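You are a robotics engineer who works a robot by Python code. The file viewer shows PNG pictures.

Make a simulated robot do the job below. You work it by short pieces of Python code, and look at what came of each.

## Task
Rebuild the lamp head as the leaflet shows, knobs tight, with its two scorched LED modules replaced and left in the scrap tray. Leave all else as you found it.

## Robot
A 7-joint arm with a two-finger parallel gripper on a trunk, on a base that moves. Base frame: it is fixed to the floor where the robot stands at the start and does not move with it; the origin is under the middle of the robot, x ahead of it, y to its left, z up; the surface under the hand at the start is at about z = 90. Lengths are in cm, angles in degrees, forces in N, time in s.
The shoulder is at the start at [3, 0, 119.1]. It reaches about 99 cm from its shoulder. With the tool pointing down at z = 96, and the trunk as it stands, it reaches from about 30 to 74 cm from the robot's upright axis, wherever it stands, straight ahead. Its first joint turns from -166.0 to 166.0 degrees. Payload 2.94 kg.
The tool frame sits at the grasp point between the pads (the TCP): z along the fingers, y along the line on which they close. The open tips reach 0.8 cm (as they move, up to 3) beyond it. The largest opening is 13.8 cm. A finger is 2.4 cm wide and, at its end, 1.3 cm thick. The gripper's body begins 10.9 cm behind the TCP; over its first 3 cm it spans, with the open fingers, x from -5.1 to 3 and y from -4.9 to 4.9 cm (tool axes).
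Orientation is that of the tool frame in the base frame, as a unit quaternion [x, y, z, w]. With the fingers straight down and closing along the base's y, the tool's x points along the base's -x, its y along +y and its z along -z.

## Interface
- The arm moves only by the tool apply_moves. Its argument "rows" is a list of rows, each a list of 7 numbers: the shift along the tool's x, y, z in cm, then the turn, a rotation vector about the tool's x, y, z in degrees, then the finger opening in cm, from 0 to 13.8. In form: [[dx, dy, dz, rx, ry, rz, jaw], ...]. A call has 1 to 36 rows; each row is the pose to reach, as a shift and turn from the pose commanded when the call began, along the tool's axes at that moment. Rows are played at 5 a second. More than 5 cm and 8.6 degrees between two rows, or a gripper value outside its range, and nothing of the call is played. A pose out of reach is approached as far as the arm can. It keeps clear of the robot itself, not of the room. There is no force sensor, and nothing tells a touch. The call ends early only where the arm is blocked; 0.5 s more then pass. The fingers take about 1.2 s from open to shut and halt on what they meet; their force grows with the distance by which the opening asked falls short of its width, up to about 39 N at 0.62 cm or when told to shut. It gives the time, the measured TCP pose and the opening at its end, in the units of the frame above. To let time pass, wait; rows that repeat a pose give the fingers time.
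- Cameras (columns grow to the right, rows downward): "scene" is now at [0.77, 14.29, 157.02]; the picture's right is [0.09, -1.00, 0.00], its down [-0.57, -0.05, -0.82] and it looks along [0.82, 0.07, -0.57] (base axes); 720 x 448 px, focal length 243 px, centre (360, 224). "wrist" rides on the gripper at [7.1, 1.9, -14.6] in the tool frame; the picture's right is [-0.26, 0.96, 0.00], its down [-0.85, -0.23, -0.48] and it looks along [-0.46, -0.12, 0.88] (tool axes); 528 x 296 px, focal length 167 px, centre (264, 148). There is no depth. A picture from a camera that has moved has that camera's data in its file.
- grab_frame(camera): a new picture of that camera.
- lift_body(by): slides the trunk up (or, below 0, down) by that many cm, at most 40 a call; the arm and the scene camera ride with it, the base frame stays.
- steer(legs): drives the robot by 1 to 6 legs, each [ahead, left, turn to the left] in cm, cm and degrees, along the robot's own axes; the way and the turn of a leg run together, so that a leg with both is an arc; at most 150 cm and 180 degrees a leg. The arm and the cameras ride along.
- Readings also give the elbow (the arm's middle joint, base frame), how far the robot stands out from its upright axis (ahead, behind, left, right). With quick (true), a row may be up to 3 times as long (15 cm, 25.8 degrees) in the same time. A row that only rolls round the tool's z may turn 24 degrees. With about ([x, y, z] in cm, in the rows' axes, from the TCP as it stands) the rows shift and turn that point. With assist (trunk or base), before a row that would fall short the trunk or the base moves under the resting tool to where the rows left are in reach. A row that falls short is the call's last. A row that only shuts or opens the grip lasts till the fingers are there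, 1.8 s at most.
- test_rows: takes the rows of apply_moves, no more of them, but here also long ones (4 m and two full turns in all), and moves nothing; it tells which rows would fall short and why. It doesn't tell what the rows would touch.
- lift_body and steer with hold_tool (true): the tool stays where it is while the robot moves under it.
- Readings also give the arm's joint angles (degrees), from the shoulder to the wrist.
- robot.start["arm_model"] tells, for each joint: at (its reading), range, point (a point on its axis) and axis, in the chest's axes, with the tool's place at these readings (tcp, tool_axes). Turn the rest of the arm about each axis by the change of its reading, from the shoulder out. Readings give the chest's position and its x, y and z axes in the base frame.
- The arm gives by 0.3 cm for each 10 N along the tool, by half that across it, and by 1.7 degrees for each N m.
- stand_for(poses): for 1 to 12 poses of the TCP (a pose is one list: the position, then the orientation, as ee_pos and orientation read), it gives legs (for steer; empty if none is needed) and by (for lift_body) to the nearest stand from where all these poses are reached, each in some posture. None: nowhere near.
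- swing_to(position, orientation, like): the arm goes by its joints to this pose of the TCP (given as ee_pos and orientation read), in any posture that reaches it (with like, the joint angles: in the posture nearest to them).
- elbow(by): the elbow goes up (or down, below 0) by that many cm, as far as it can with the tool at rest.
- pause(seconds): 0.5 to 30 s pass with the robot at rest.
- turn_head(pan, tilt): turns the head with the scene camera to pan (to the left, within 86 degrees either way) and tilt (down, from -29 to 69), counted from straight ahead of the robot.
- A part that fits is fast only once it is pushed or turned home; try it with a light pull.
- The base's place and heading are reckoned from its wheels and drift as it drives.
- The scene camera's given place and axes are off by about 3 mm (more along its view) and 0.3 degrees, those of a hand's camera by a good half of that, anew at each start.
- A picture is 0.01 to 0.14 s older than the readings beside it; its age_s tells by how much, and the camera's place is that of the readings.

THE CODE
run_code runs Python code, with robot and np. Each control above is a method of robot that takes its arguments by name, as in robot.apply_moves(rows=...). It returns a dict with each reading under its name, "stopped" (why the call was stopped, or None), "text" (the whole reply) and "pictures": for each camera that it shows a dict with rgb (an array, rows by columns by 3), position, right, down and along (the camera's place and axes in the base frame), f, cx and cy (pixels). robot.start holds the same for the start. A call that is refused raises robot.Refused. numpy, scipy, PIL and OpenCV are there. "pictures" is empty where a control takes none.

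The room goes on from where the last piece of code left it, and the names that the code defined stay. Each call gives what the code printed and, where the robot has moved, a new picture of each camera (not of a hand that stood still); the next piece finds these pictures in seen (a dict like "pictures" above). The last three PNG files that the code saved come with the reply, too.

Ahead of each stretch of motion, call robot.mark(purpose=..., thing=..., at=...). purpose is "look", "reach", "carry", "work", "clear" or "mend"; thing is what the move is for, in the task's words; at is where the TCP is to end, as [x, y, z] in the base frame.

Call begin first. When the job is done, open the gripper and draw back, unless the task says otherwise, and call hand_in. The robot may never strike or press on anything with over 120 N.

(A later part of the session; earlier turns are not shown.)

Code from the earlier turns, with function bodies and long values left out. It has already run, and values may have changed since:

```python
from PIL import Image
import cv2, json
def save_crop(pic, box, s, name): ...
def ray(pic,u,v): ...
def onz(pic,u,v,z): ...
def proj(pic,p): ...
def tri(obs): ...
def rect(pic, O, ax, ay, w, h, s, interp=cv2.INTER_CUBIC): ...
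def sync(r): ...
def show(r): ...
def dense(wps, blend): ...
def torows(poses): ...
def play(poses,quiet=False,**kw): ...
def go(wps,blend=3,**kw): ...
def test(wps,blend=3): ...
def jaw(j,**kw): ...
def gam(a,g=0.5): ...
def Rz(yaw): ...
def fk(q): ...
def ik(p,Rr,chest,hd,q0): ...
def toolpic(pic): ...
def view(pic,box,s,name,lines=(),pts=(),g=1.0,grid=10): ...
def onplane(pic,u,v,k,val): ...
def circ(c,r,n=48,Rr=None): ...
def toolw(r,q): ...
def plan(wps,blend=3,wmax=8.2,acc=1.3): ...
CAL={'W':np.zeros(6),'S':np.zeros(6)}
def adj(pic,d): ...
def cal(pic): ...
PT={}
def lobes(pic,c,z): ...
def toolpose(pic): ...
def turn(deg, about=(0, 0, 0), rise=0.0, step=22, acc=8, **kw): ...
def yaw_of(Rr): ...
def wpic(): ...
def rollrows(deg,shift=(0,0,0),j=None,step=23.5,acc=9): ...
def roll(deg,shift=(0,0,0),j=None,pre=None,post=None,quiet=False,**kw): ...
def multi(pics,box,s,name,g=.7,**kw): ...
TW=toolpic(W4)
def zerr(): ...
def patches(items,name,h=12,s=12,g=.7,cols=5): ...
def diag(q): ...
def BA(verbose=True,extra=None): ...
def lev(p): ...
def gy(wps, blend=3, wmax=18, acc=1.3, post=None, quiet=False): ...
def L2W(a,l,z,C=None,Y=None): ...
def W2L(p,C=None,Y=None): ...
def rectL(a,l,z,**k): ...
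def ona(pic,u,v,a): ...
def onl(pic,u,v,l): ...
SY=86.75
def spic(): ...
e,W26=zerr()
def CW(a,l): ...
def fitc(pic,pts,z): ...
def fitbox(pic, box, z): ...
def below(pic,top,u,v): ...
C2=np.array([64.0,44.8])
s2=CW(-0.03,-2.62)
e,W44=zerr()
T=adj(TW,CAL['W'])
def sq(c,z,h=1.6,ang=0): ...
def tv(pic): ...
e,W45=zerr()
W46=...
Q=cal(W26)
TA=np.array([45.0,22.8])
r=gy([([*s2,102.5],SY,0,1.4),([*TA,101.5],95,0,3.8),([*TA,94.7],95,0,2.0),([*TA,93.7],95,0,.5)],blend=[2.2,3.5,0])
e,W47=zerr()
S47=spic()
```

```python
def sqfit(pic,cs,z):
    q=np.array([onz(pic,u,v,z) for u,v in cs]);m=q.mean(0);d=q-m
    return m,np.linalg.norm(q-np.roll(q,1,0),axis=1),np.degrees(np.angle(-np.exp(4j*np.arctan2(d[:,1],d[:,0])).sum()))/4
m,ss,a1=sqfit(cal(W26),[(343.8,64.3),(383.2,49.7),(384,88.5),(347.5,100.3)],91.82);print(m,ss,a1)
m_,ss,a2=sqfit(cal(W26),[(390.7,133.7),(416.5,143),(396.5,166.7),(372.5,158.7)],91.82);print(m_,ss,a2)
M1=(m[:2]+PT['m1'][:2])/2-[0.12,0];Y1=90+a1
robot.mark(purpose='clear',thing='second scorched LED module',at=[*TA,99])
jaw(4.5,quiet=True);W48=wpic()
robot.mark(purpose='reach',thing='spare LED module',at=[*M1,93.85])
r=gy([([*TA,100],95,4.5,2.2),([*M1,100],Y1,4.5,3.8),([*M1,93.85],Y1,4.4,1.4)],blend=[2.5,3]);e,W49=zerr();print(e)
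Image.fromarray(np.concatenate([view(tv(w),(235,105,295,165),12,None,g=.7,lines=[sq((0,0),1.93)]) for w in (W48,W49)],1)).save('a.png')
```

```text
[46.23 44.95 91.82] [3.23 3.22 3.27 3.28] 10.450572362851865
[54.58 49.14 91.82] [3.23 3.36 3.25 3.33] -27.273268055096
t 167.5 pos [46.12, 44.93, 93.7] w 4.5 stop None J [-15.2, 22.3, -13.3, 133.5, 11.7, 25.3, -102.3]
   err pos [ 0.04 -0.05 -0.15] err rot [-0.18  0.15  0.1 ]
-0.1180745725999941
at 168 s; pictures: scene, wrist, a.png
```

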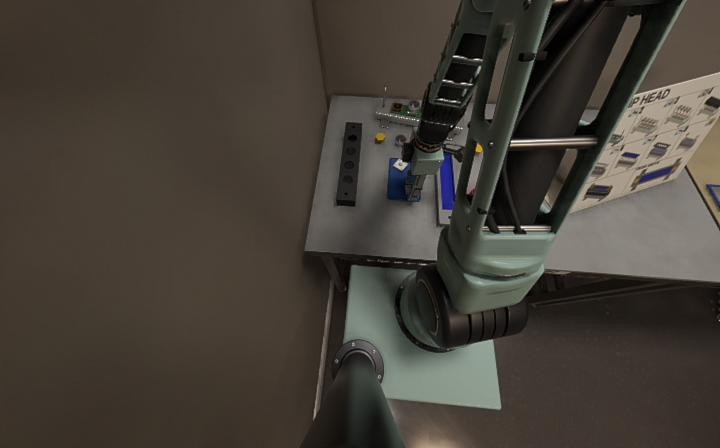

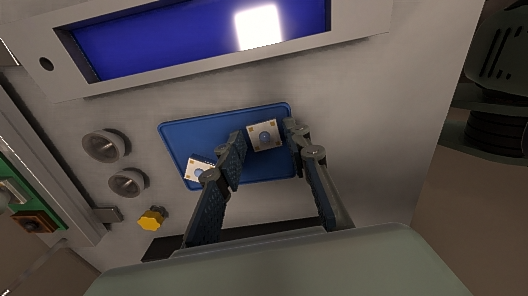

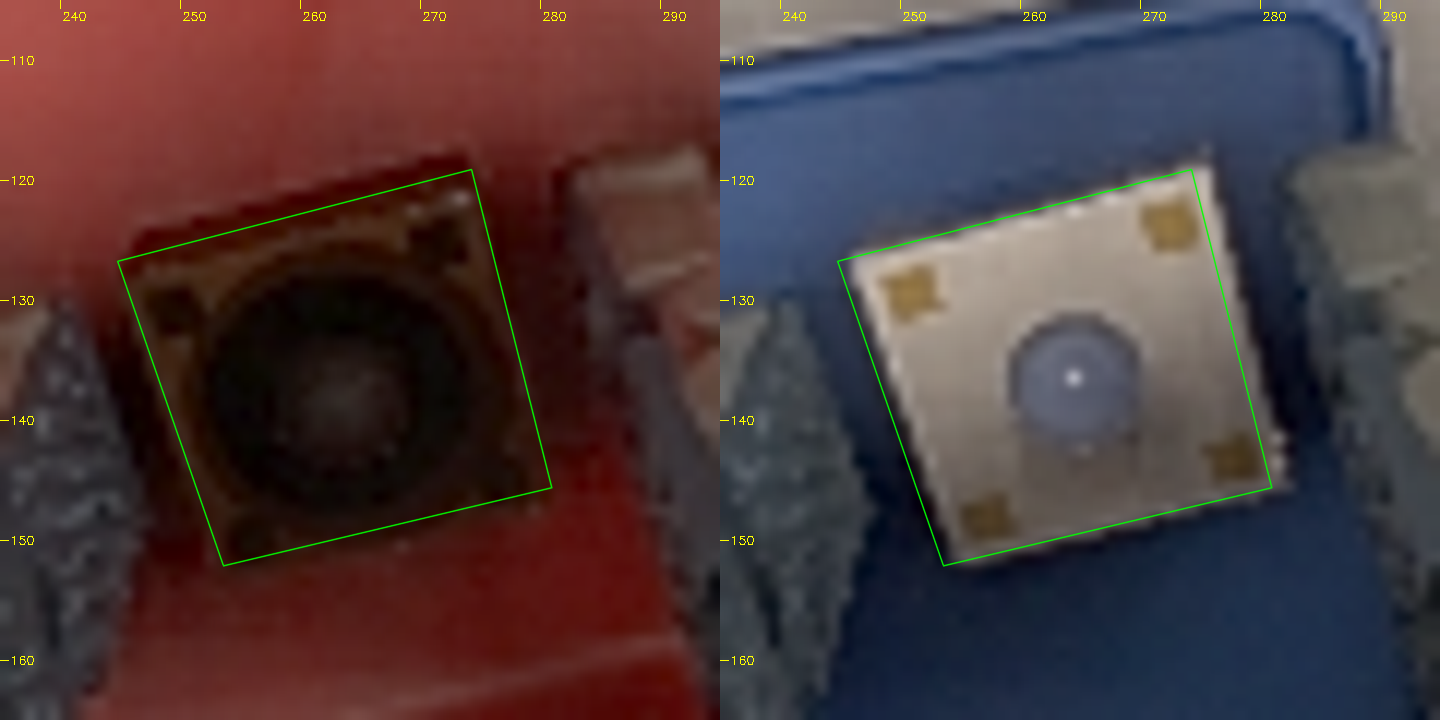

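```python
r=jaw(2.7);W50=wpic()
robot.mark(purpose='carry',thing='spare LED module',at=[*s2,96.85])
r=gy([([*M1,101],Y1,2.7,2.0),([66,43.4,102.5],SY+2,2.7,3.8),([*s2,102.3],SY,2.7,2.5),([*s2,97.7],SY,2.7,1.2)],blend=[2.5,3,1.8]);e,W51=zerr();print(e,toolpose(W51)[0],toolpose(W46)[0])
Image.fromarray(np.concatenate([view(tv(w),(235,100,295,170),12,None,g=.6,lines=[sq((0,0),1.93)]) for w in (W46,W51)],1)).save('a.png')
Image.fromarray(np.concatenate([view(tv(w),(180,0,320,120),5,None,g=.8) for w in (W46,W51)],1)).save('b.png')
```

```text
t 168.7 pos [46.03, 44.89, 93.76] w 3.21 stop None J [-15.0, 22.1, -13.1, 133.9, 11.8, 24.9, -102.5]
   err pos [-0.05 -0.09 -0.09] err rot [ 0.01 -0.16  0.26]
t 172.8 pos [74.83, 42.73, 97.47] w 3.21 stop None J [-6.1, 52.5, -16.9, 67.7, 15.1, 61.7, -92.6]
   err pos [ 0.03 -0.03 -0.23] err rot [ 0.07 -0.25  0.41]
-0.22885103865000644 [75.03 42.67 97.47] [74.96 42.74 97.49]
at 173 s; pictures: scene, wrist, a.png, b.png
```

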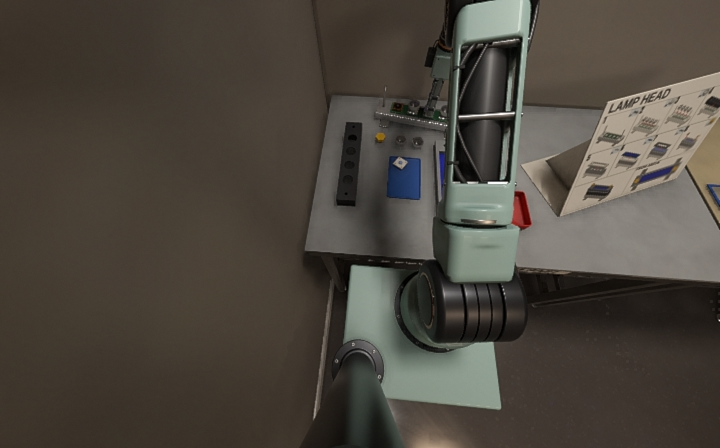

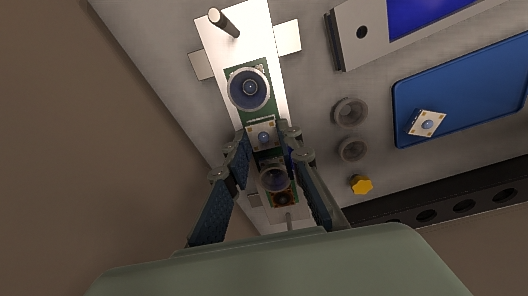

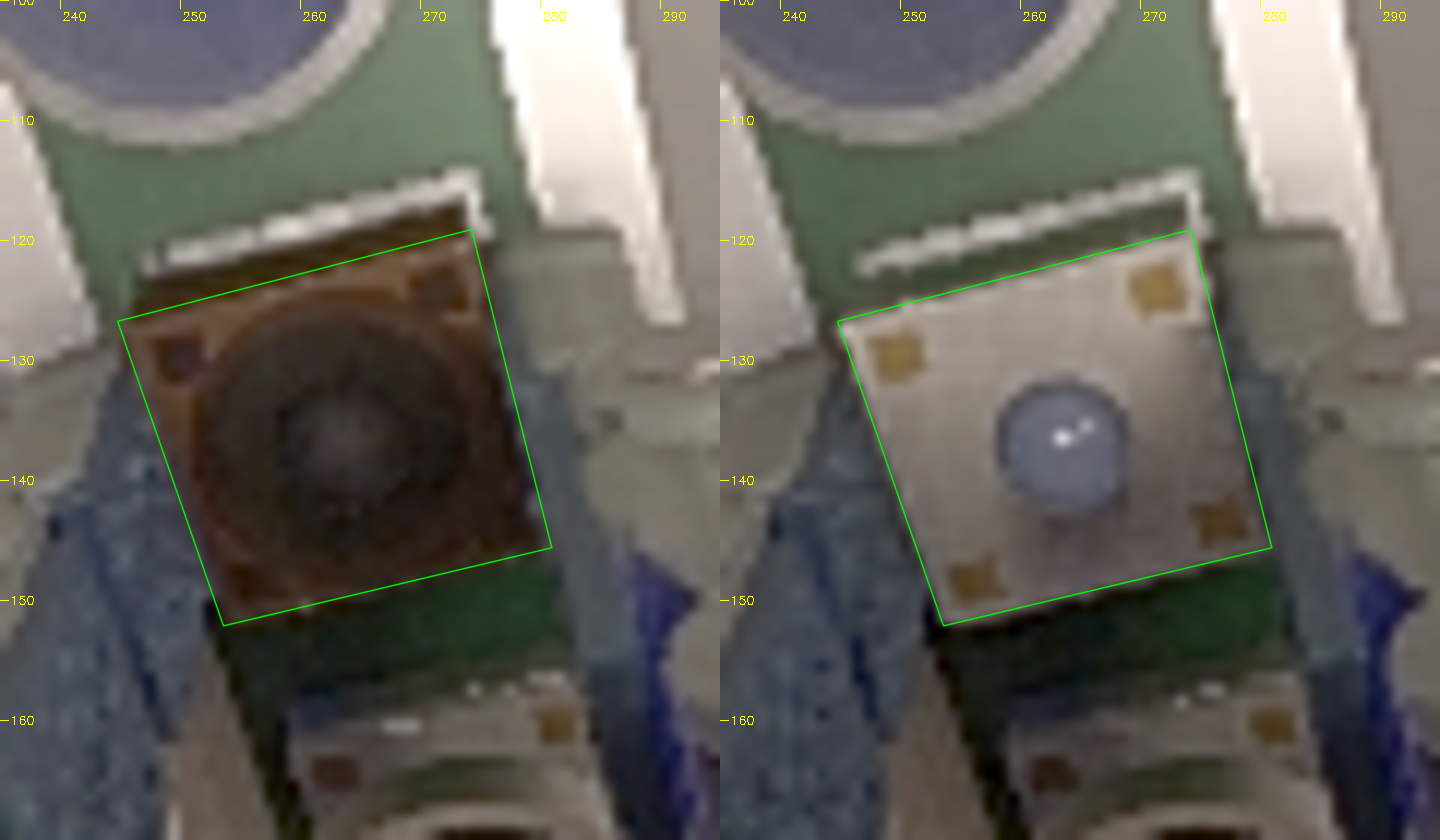

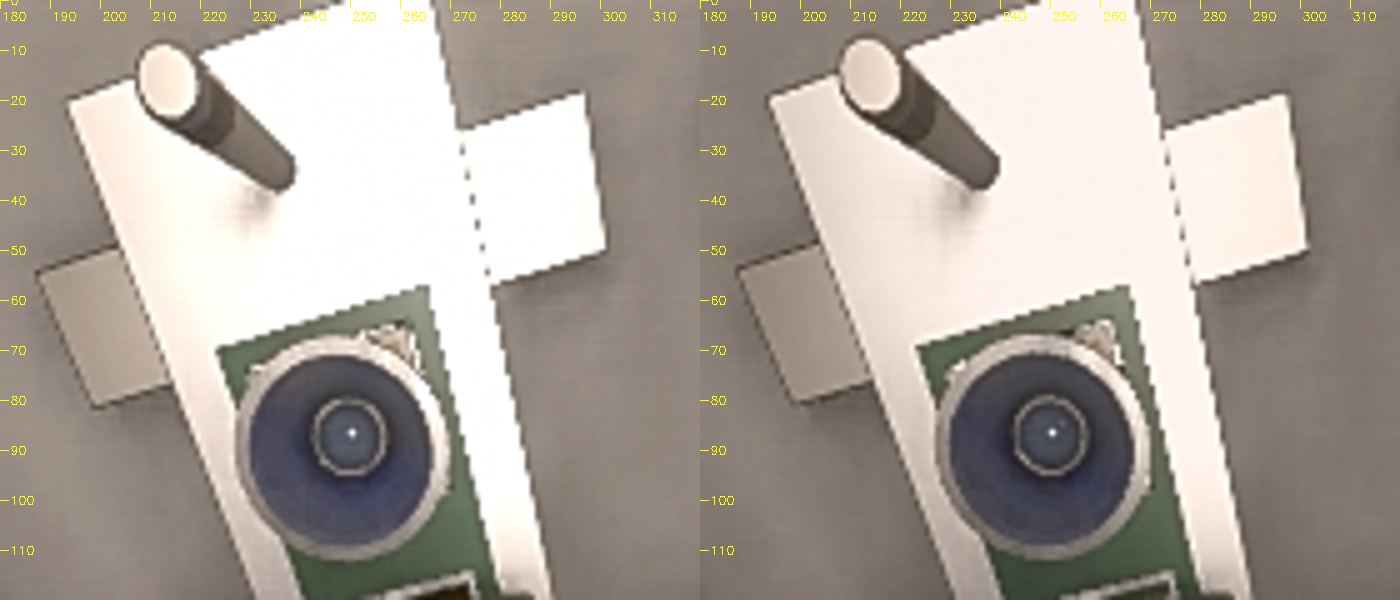

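```python
robot.mark(purpose='work',thing='spare LED module: press home',at=[*s2,96.75])
r=gy([([*s2,96.55],SY,2.7,.3)]);e,W52=zerr();print(e,toolpose(W52)[0],toolpose(W45)[0])
Image.fromarray(np.concatenate([view(tv(w),(235,100,295,170),12,None,g=.6,lines=[sq((0,0),1.93)]) for w in (W45,W52)],1)).save('a.png')
Image.fromarray(np.concatenate([view(tv(w),(180,0,320,120),5,None,g=.8) for w in (W45,W52)],1)).save('b.png')
```

```text
t 173.7 pos [74.96, 42.82, 96.76] w 3.21 stop None J [-6.0, 53.3, -16.6, 67.6, 15.1, 61.0, -92.6]
   err pos [0.16 0.06 0.21] err rot [ 0.07 -0.25  0.33]
0.17964153640001257 [75.06 42.75 96.7 ] [75.07 42.75 96.82]
at 174 s; pictures: scene, wrist, a.png, b.png
```

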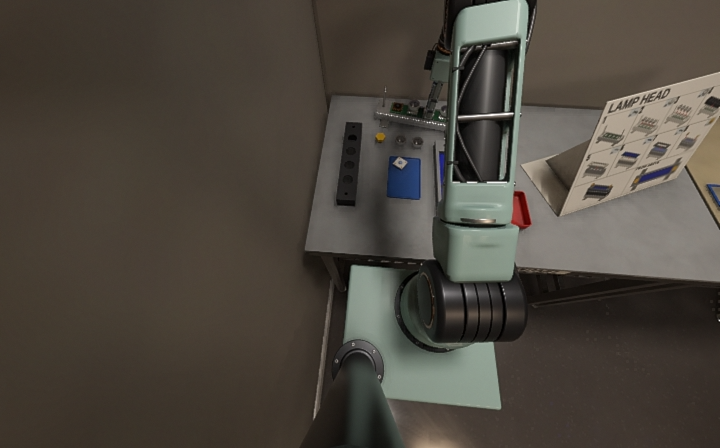

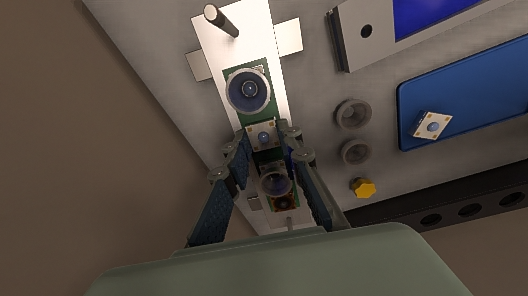

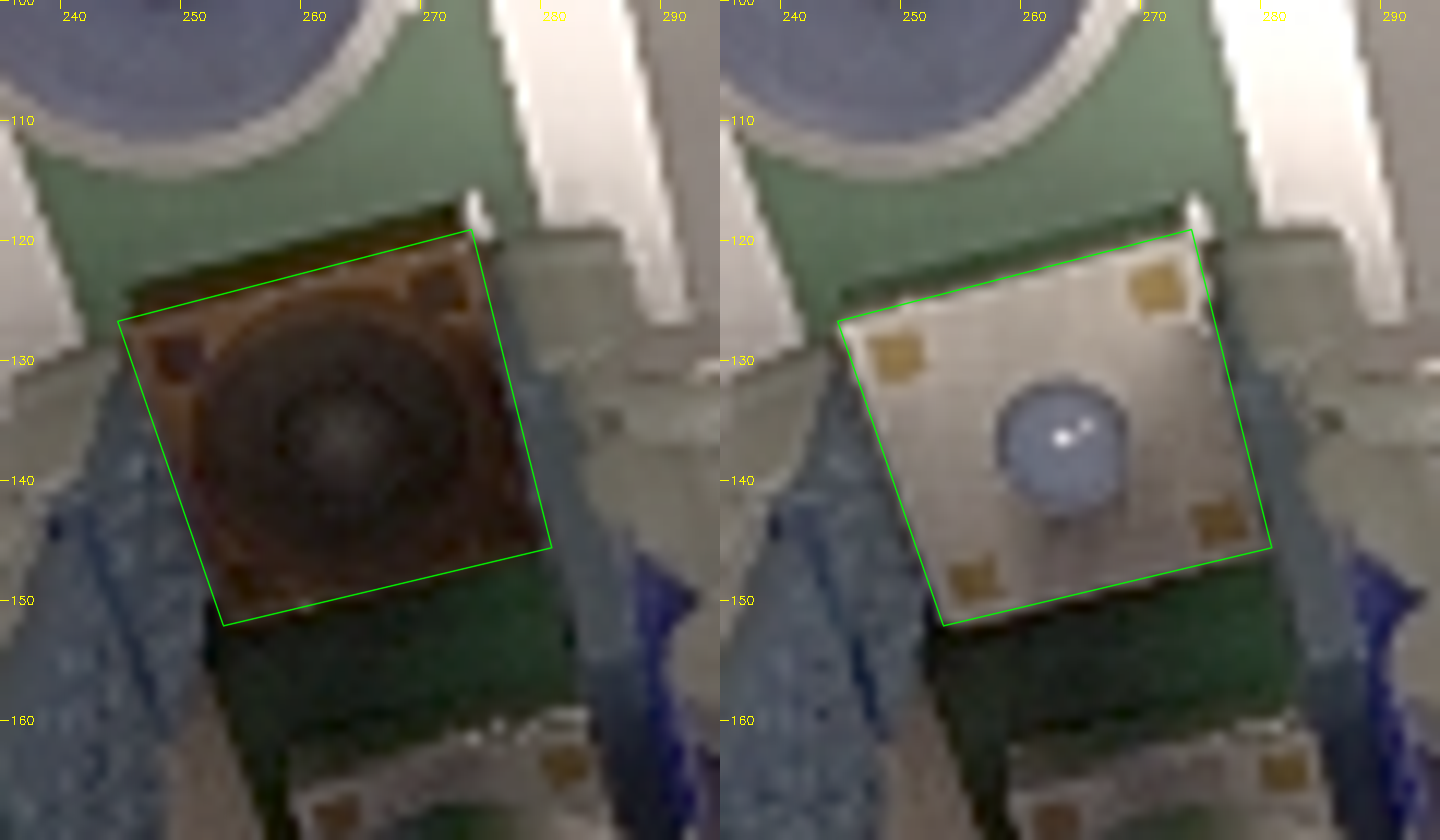

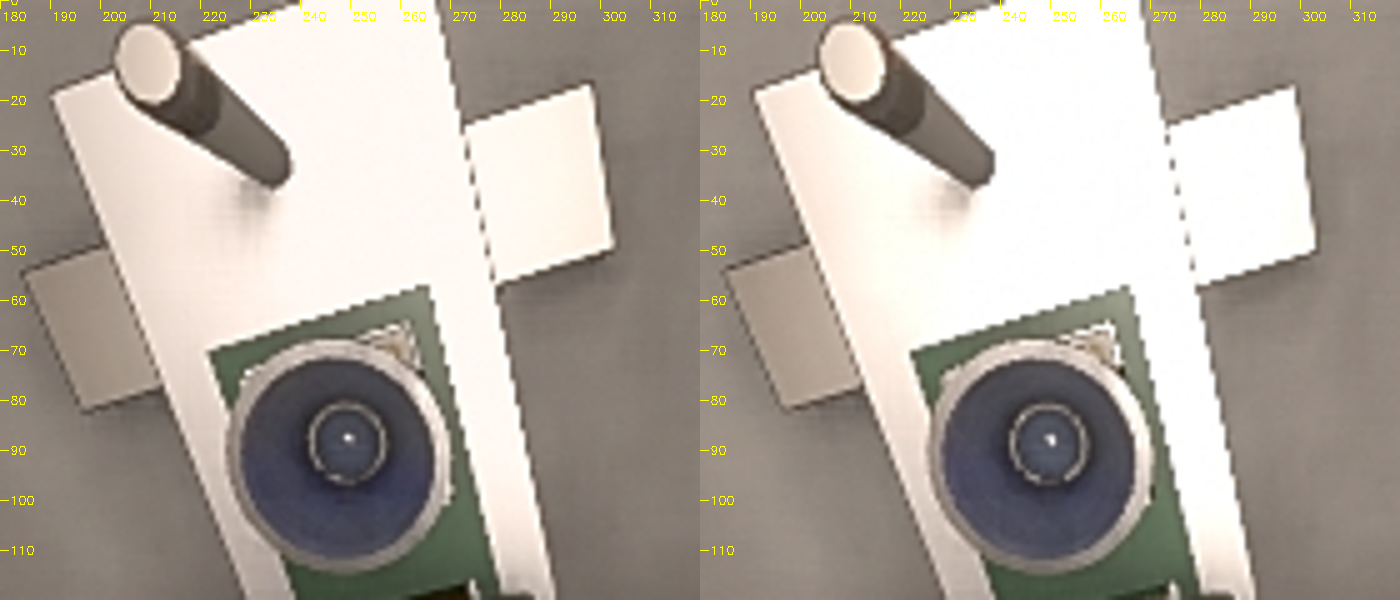

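```python
robot.mark(purpose='work',thing='spare LED module: light pull',at=[*s2,97.1])
r=gy([([*s2,97.12],SY,2.7,.3)]);e,W53=zerr();print(e,toolpose(W53)[0])
def shift(a,b,box):
    A=cv2.cvtColor(a['rgb'],cv2.COLOR_RGB2GRAY).astype(np.float32);B=cv2.cvtColor(b['rgb'],cv2.COLOR_RGB2GRAY).astype(np.float32)
    Tm=A[box[1]:box[3],box[0]:box[2]];M=np.float32([[1,0,box[0]],[0,1,box[1]]])
    cc,M=cv2.findTransformECC(Tm,B,M,cv2.MOTION_TRANSLATION,(3,200,1e-6),None,3)
    return np.array([M[0,2]-box[0],M[1,2]-box[1],cc])
for w in (W45,W46,W51,W53): print([shift(W52,w,b) for b in [(200,2,222,25),(345,175,380,200),(258,165,292,198)]])
```

```text
t 174.5 pos [74.86, 42.76, 96.9] w 3.21 stop None J [-6.0, 53.0, -16.6, 67.8, 15.0, 61.1, -92.6]
   err pos [ 0.06  0.   -0.22] err rot [ 0.07 -0.25  0.33]
-0.20416645040000958 [75.   42.73 96.93]
[array([-0.78,  0.22,  0.99]), array([ 0.38, -0.72,  0.99]), array([ 0.09, -0.38,  0.98])]
[array([2.64, 3.1 , 0.94]), array([-2.19, -4.2 ,  0.99]), array([-0.79, -4.42,  0.9 ])]
[array([3.33, 2.08, 0.94]), array([-2.75, -3.54,  0.99]), array([-0.92, -4.32,  0.92])]
[array([0.84, 0.62, 0.99]), array([-0.63, -0.81,  1.  ]), array([-0.21, -1.07,  0.98])]
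at 175 s; pictures: scene, wrist
```

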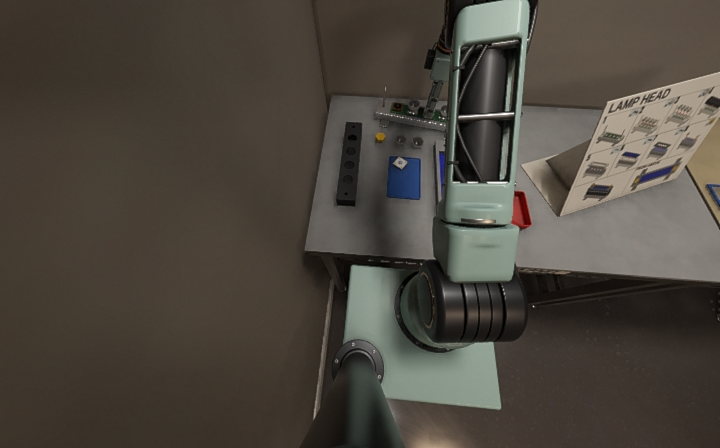

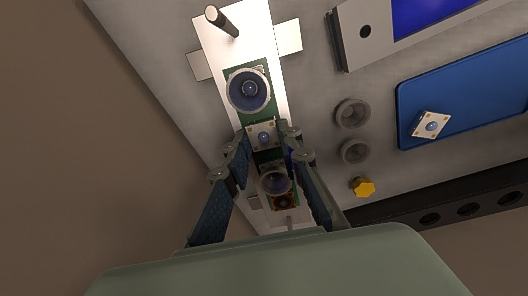

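```python
robot.mark(purpose='work',thing='spare LED module: press home',at=[*s2,96.7])
r=gy([([*s2,96.05],SY,2.7,.35)]);e,W54=zerr();print(e,toolpose(W54)[0])
print([shift(W52,W54,b) for b in [(200,2,222,25),(345,175,380,200),(258,165,292,198),(248,122,278,148)]])
robot.mark(purpose='clear',thing='spare LED module',at=[*s2,101])
r=gy([([*s2,96.85],SY,2.7,.5)],post=4.3,quiet=True);W55=wpic()
s4=CW(-0.03,7.72)
robot.mark(purpose='reach',thing='left scorched LED module',at=[*s4,96.92])
r=gy([([*s2,102],SY,4.3,1.6),([*s4,102],SY,4.3,2.5),([*s4,96.92],SY,4.3,1.1)],blend=[1.5,1.5]);e,W56=zerr();print(e)
Image.fromarray(np.concatenate([view(tv(w),(235,100,295,170),12,None,g=.6,lines=[sq((0,0),1.93)]) for w in (W55,W56)],1)).save('a.png')
view(cal(W56),(190,0,310,120),10,'b.png',g=.7)
```

```text
t 175.5 pos [74.88, 42.68, 96.72] w 3.21 stop None J [-5.8, 53.6, -16.4, 67.1, 15.0, 61.3, -92.5]
   err pos [ 0.08 -0.08  0.67] err rot [-0.   -0.16  0.33]
0.6576954995999955 [75.07 42.78 96.7 ]
[array([ 0.66, -0.59,  0.99]), array([ 0.12, -0.16,  1.  ]), array([ 0.14, -0.1 ,  0.99]), array([0.05, 0.08, 0.99])]
t 179.6 pos [75.53, 53.09, 96.75] w 4.32 stop None J [-14.1, 56.8, -16.1, 60.8, 14.8, 64.1, -81.9]
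   err pos [ 0.17  0.01 -0.17] err rot [-0.09 -0.24 -0.24]
-0.16231573244999709
at 180 s; pictures: scene, wrist, a.png, b.png
```

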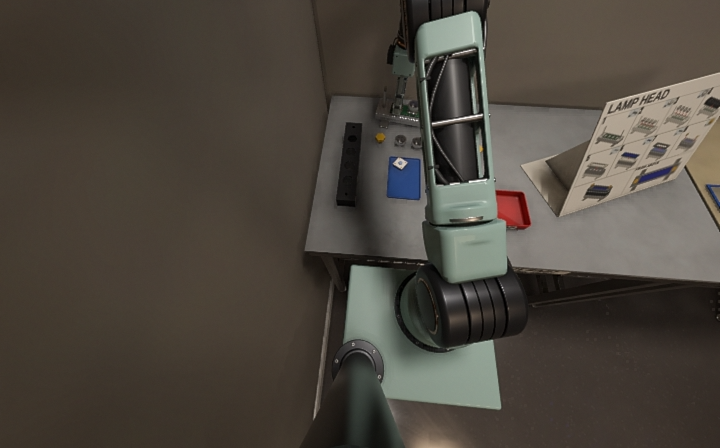

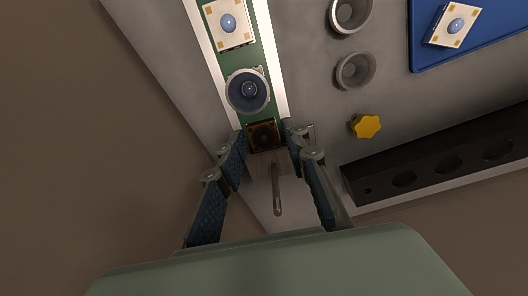

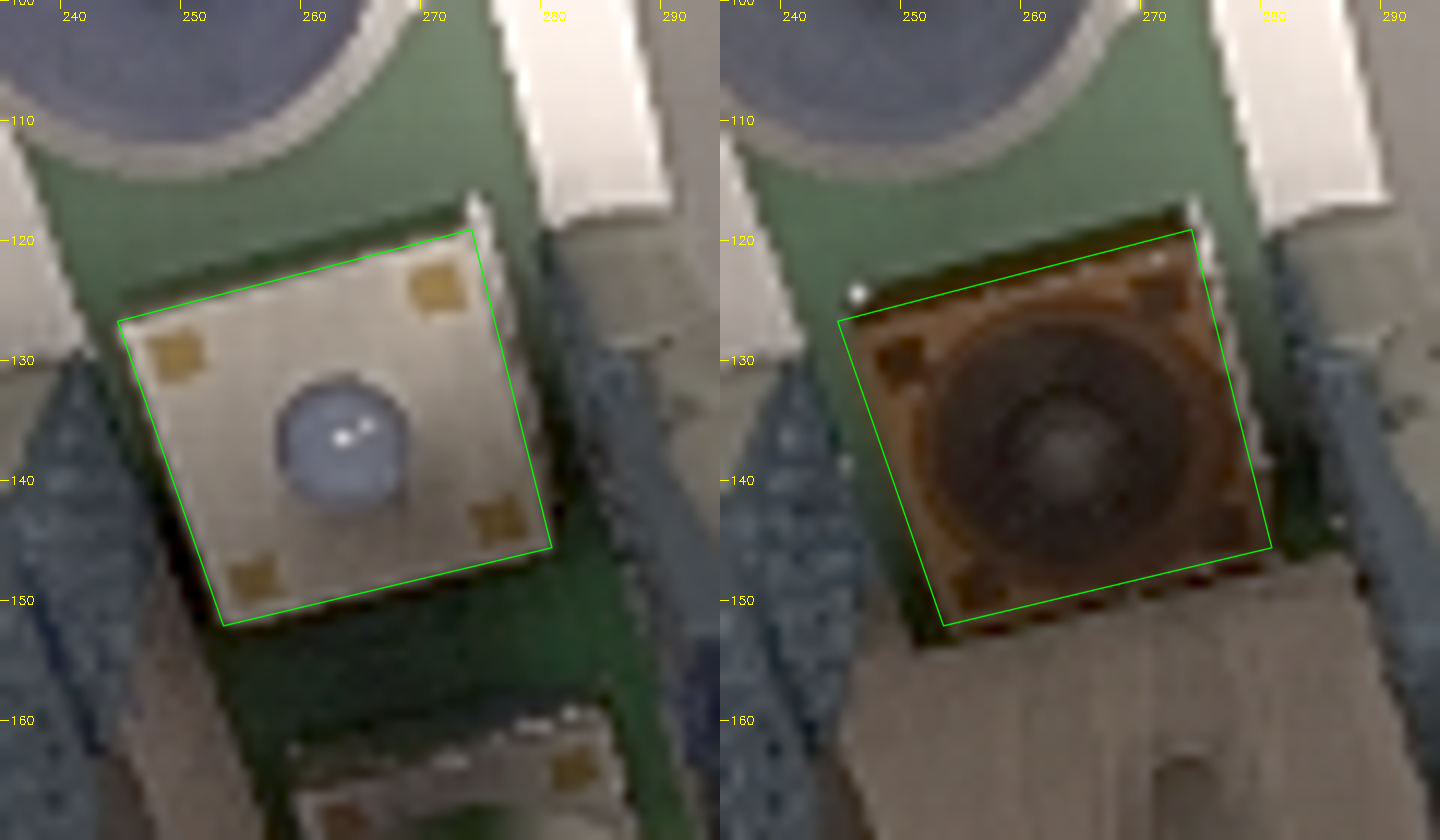

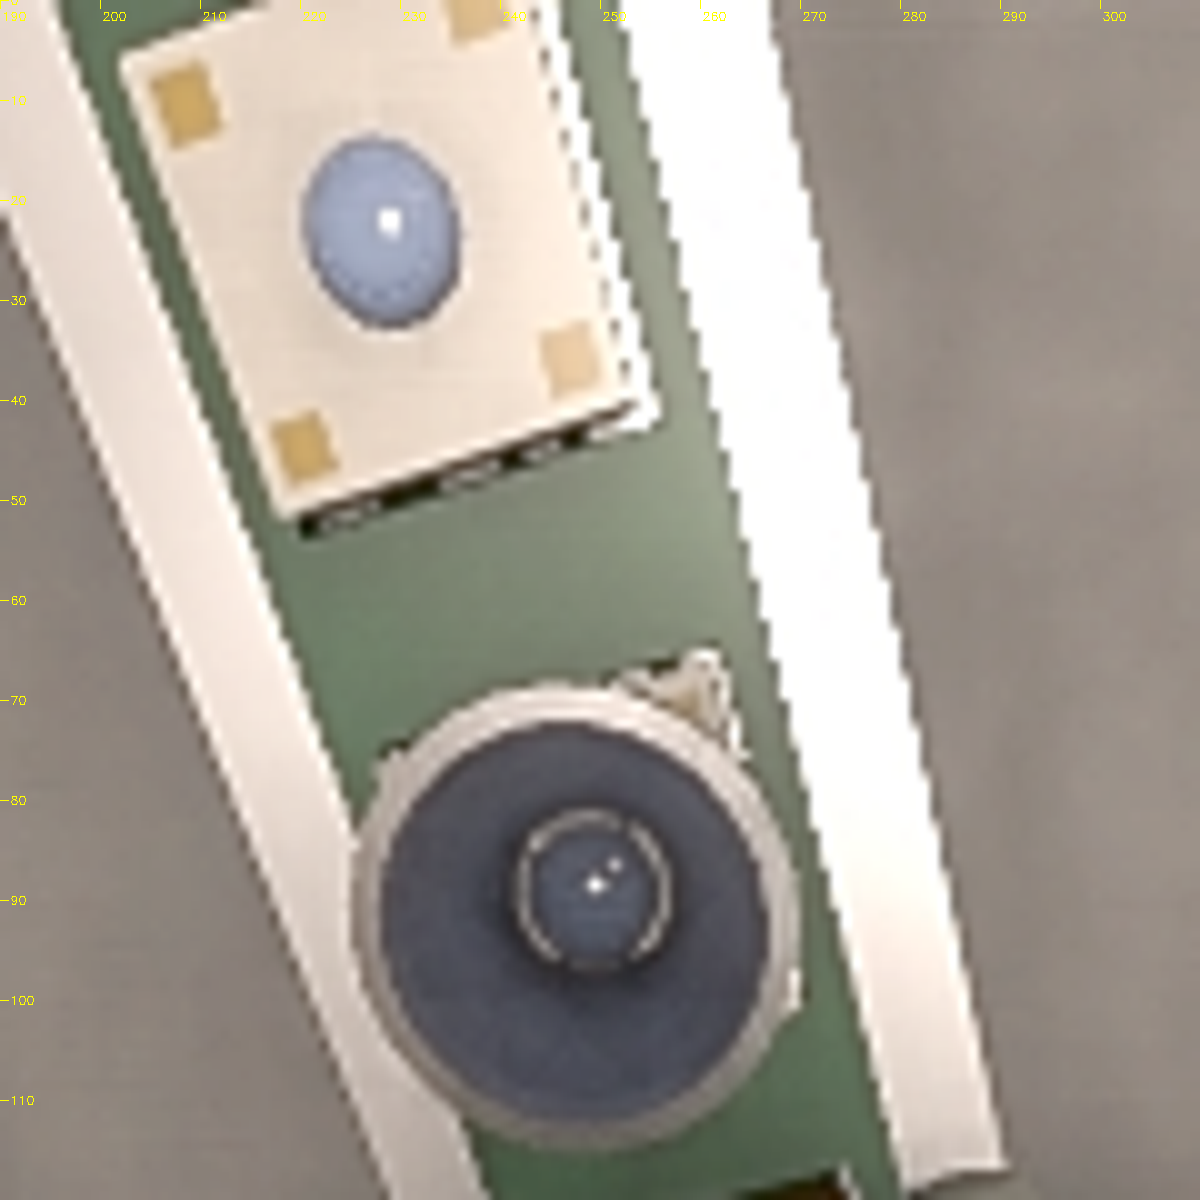

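```python
r=jaw(0);e,W57=zerr();print(e)
robot.mark(purpose='work',thing='left scorched LED module: pull out',at=[*s4,97.7])
r=gy([([*s4,97.17],SY,0,.3)]);e,W58=zerr();print(e)
print([shift(W57,W58,b) for b in [(270,195,286,220),(348,110,385,142),(228,70,268,112),(248,122,278,148)]])
```

```text
t 180.4 pos [75.51, 53.08, 96.82] w 3.24 stop None J [-14.0, 56.7, -16.0, 60.9, 14.8, 64.1, -81.9]
   err pos [ 0.15 -0.   -0.1 ] err rot [-0.09 -0.24 -0.24]
-0.09696513685001662
t 181.0 pos [75.47, 53.11, 96.99] w 3.24 stop None J [-14.0, 56.5, -16.0, 60.8, 14.8, 64.3, -81.9]
   err pos [ 0.11  0.03 -0.18] err rot [-0.09 -0.24 -0.24]
-0.191490897099996
[array([-0.25, -1.9 ,  0.98]), array([-0.89, -0.55,  1.  ]), array([ 0.14, -0.13,  0.99]), array([-0.13,  0.09,  0.98])]
at 181 s; pictures: scene, wrist
```

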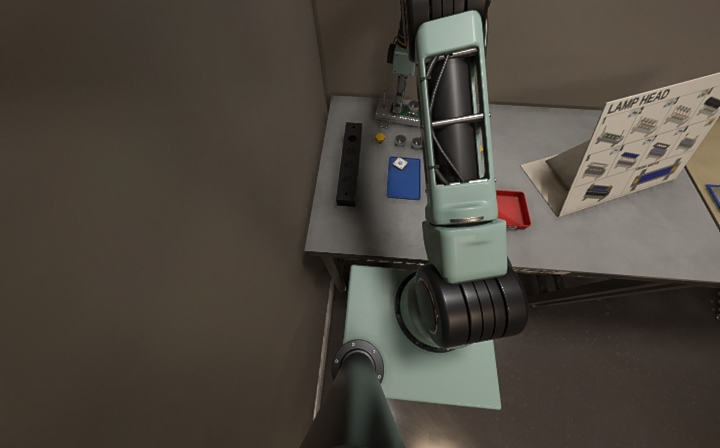

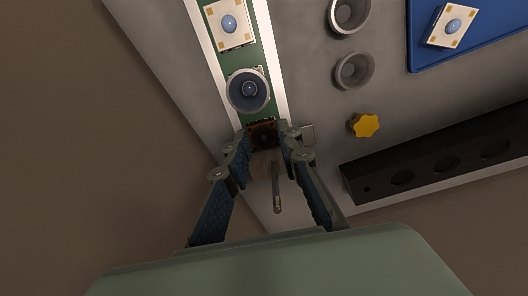

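```python
TB=np.array([45.6,17.2])
robot.mark(purpose='carry',thing='left scorched LED module',at=[*TB,93.8])
r=gy([([*s4,102.8],SY,0,1.4),([*TB,102],92,0,4.0),([*TB,94.8],92,0,2.0),([*TB,93.8],92,0,.5)],blend=[2.0,3.5,0])
e,W59=zerr();S59=spic();print(e)
view(cal(S59),(365,70,465,140),12,'a.png',g=.7)
view(cal(W56),(415,0,495,60),14,'b.png',g=.9)
view(cal(W55),(400,95,470,155),14,'c.png',g=.9)
```

```text
t 185.7 pos [45.79, 17.15, 93.74] w 3.24 stop None J [23.7, 28.6, -18.8, 122.5, 17.4, 31.2, -141.2]
   err pos [ 0.19 -0.05 -0.06] err rot [-0.08 -0.08 -0.06]
-0.03037655519999305
at 186 s; pictures: scene, wrist, a.png, b.png, c.png
```

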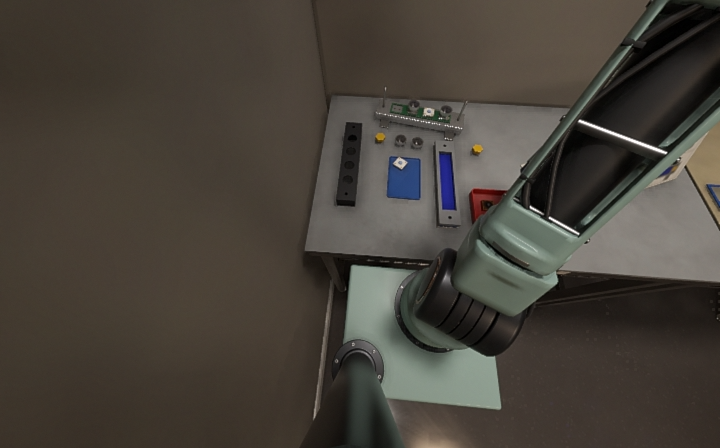

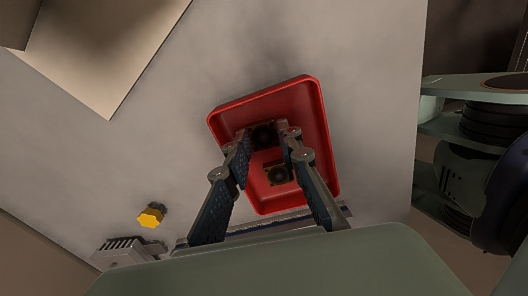

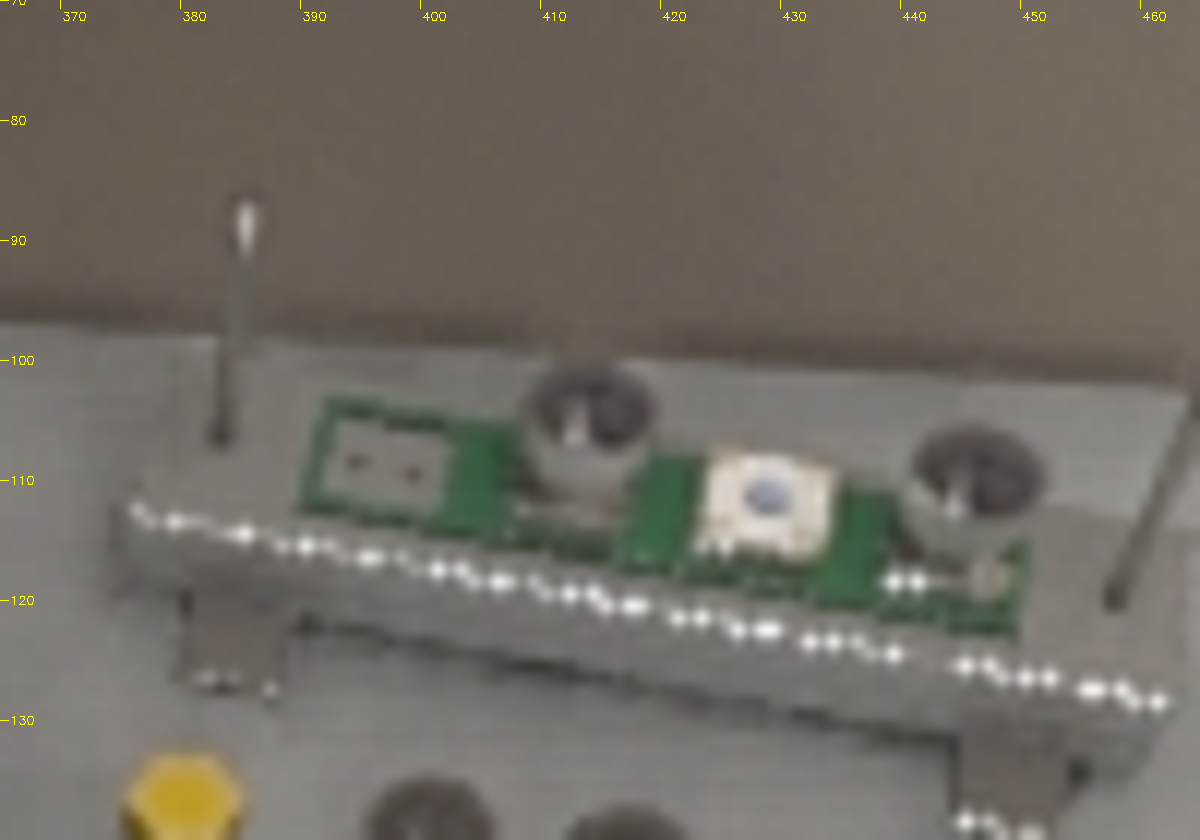

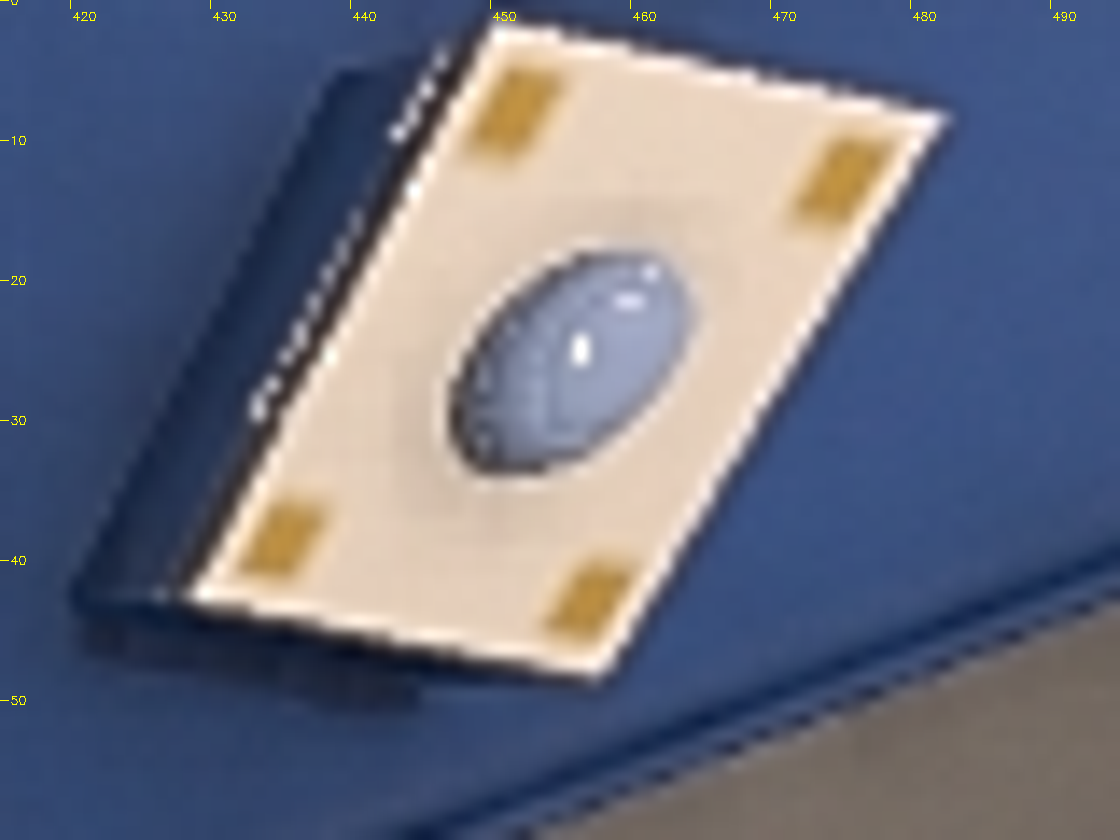

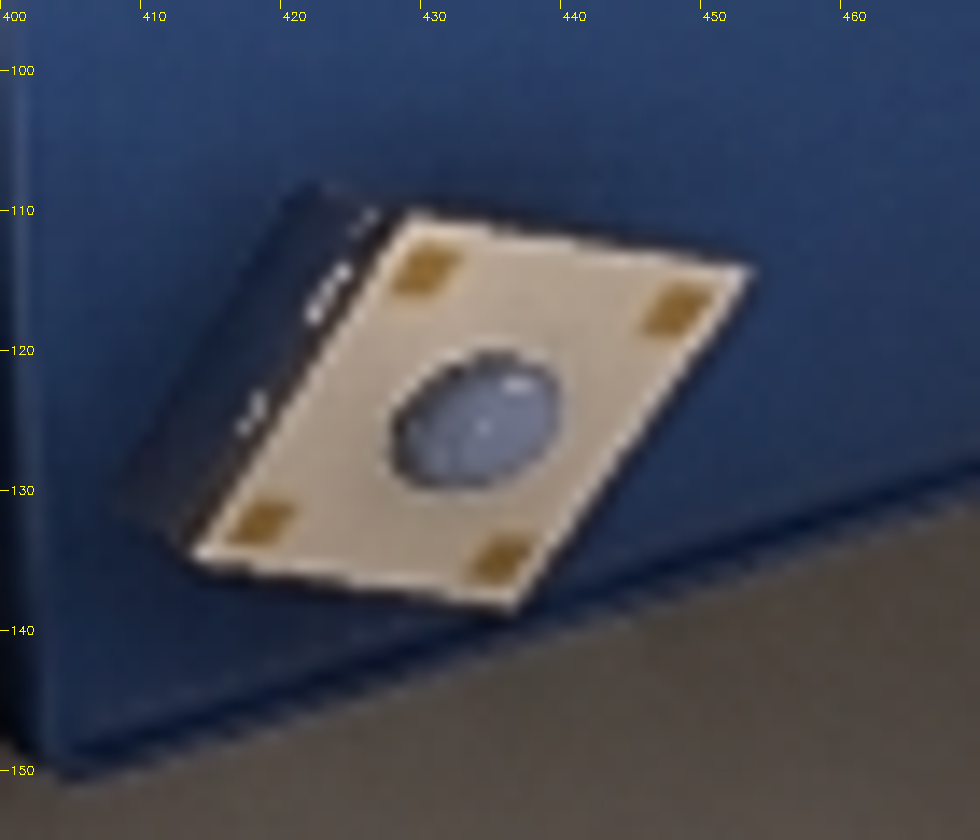

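```python
ma,ss,aa=sqfit(cal(W56),[(449.5,1.3),(483.3,8),(458.3,49),(428,42.8)],91.82);print(ma,ss,aa)
mb,ss,ab=sqfit(cal(W55),[(429,110.2),(454,114),(436.7,138.7),(413.3,135)],91.82);print(mb,ss,ab)
M2=(ma[:2]+mb[:2])/2-[0.15,-0.02];Y2=90+(aa+ab)/2
robot.mark(purpose='clear',thing='left scorched LED module',at=[*TB,99])
jaw(4.4,quiet=True);W60=wpic()
robot.mark(purpose='reach',thing='second spare LED module',at=[*M2,94.0])
r=gy([([*TB,100],92,4.4,2.2),([*M2,100],Y2,4.2,4.0),([*M2,94.02],Y2,4.0,1.3)],blend=[2.5,3]);e,W61=zerr();print(e)
Image.fromarray(np.concatenate([view(tv(w),(230,100,300,170),10,None,g=.7,lines=[sq((0,0),2.08)]) for w in (W60,W61)],1)).save('a.png')
```

```text
[55.12 49.38 91.82] [3.21 3.38 3.27 3.34] -27.14044529975478
[55.03 49.36 91.82] [3.24 3.24 3.3  3.28] -27.15152829563541
t 190.4 pos [55.13, 49.46, 93.95] w 4.02 stop None J [-22.7, 32.3, -18.8, 115.4, 17.3, 34.8, -64.3]
   err pos [ 0.2   0.07 -0.07] err rot [-0.17 -0.37 -0.08]
-0.16151924404998397
at 190 s; pictures: scene, wrist, a.png
```

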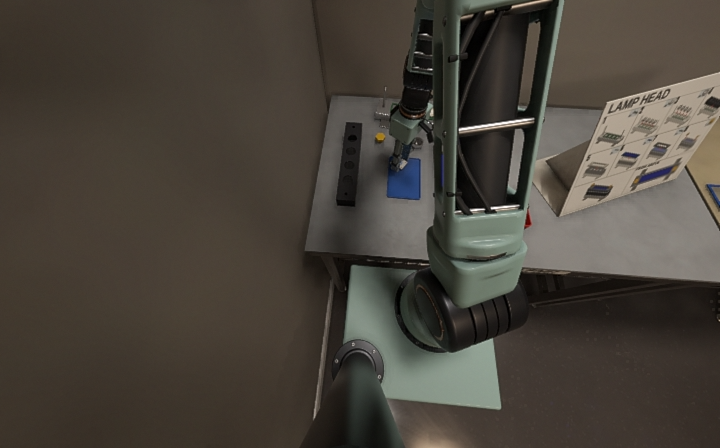

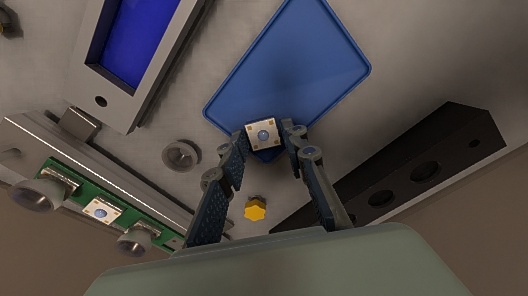

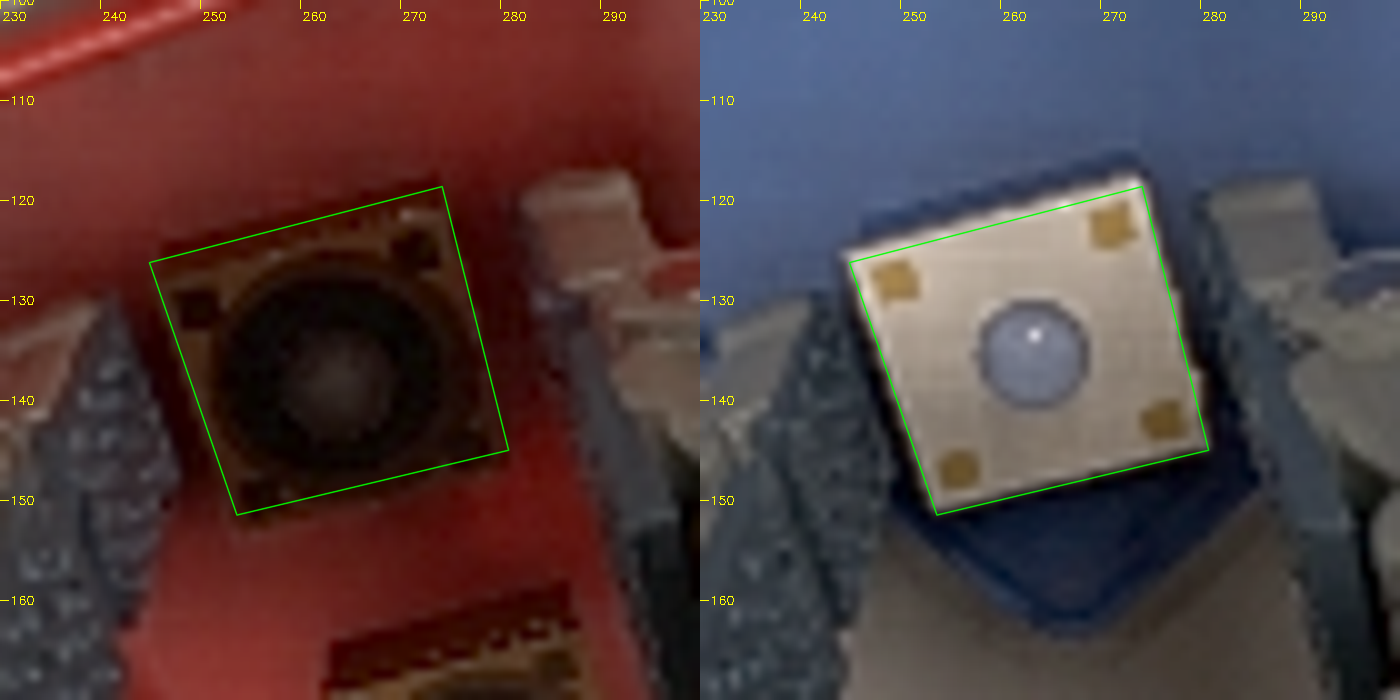

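```python
r=jaw(2.7);W62=wpic()
s4n=CW(-0.03,7.72+0.12)
robot.mark(purpose='carry',thing='second spare LED module',at=[*s4n,97.0])
r=gy([([*M2,100.5],Y2,2.7,2.0),([68,51.8,102.3],SY-4,2.7,3.5),([*s4n,102.2],SY,2.7,2.5),([*s4n,97.75],SY,2.7,1.2)],blend=[2.5,3,1.8]);e,W63=zerr();print(e,toolpose(W63)[0])
Image.fromarray(np.concatenate([view(tv(w),(235,100,295,170),12,None,g=.6,lines=[sq((0,0),z)]) for w,z in ((W58,1.93),(W63,2.08))],1)).save('a.png')
Image.fromarray(np.concatenate([view(tv(w),(190,0,310,120),6,None,g=.8) for w in (W58,W63)],1)).save('b.png')
```

```text
t 191.5 pos [55.12, 49.46, 93.96] w 3.18 stop None J [-22.7, 32.3, -18.8, 115.4, 17.3, 34.8, -64.3]
   err pos [ 0.19  0.07 -0.06] err rot [-0.17 -0.37 -0.08]
t 194.9 pos [75.36, 53.2, 97.58] w 3.18 stop None J [-13.3, 55.9, -14.5, 60.5, 13.3, 65.0, -81.3]
   err pos [-0.   -0.   -0.17] err rot [0.08 0.08 0.01]
-0.1799546141999997 [75.55 53.25 97.56]
at 195 s; pictures: scene, wrist, a.png, b.png
```

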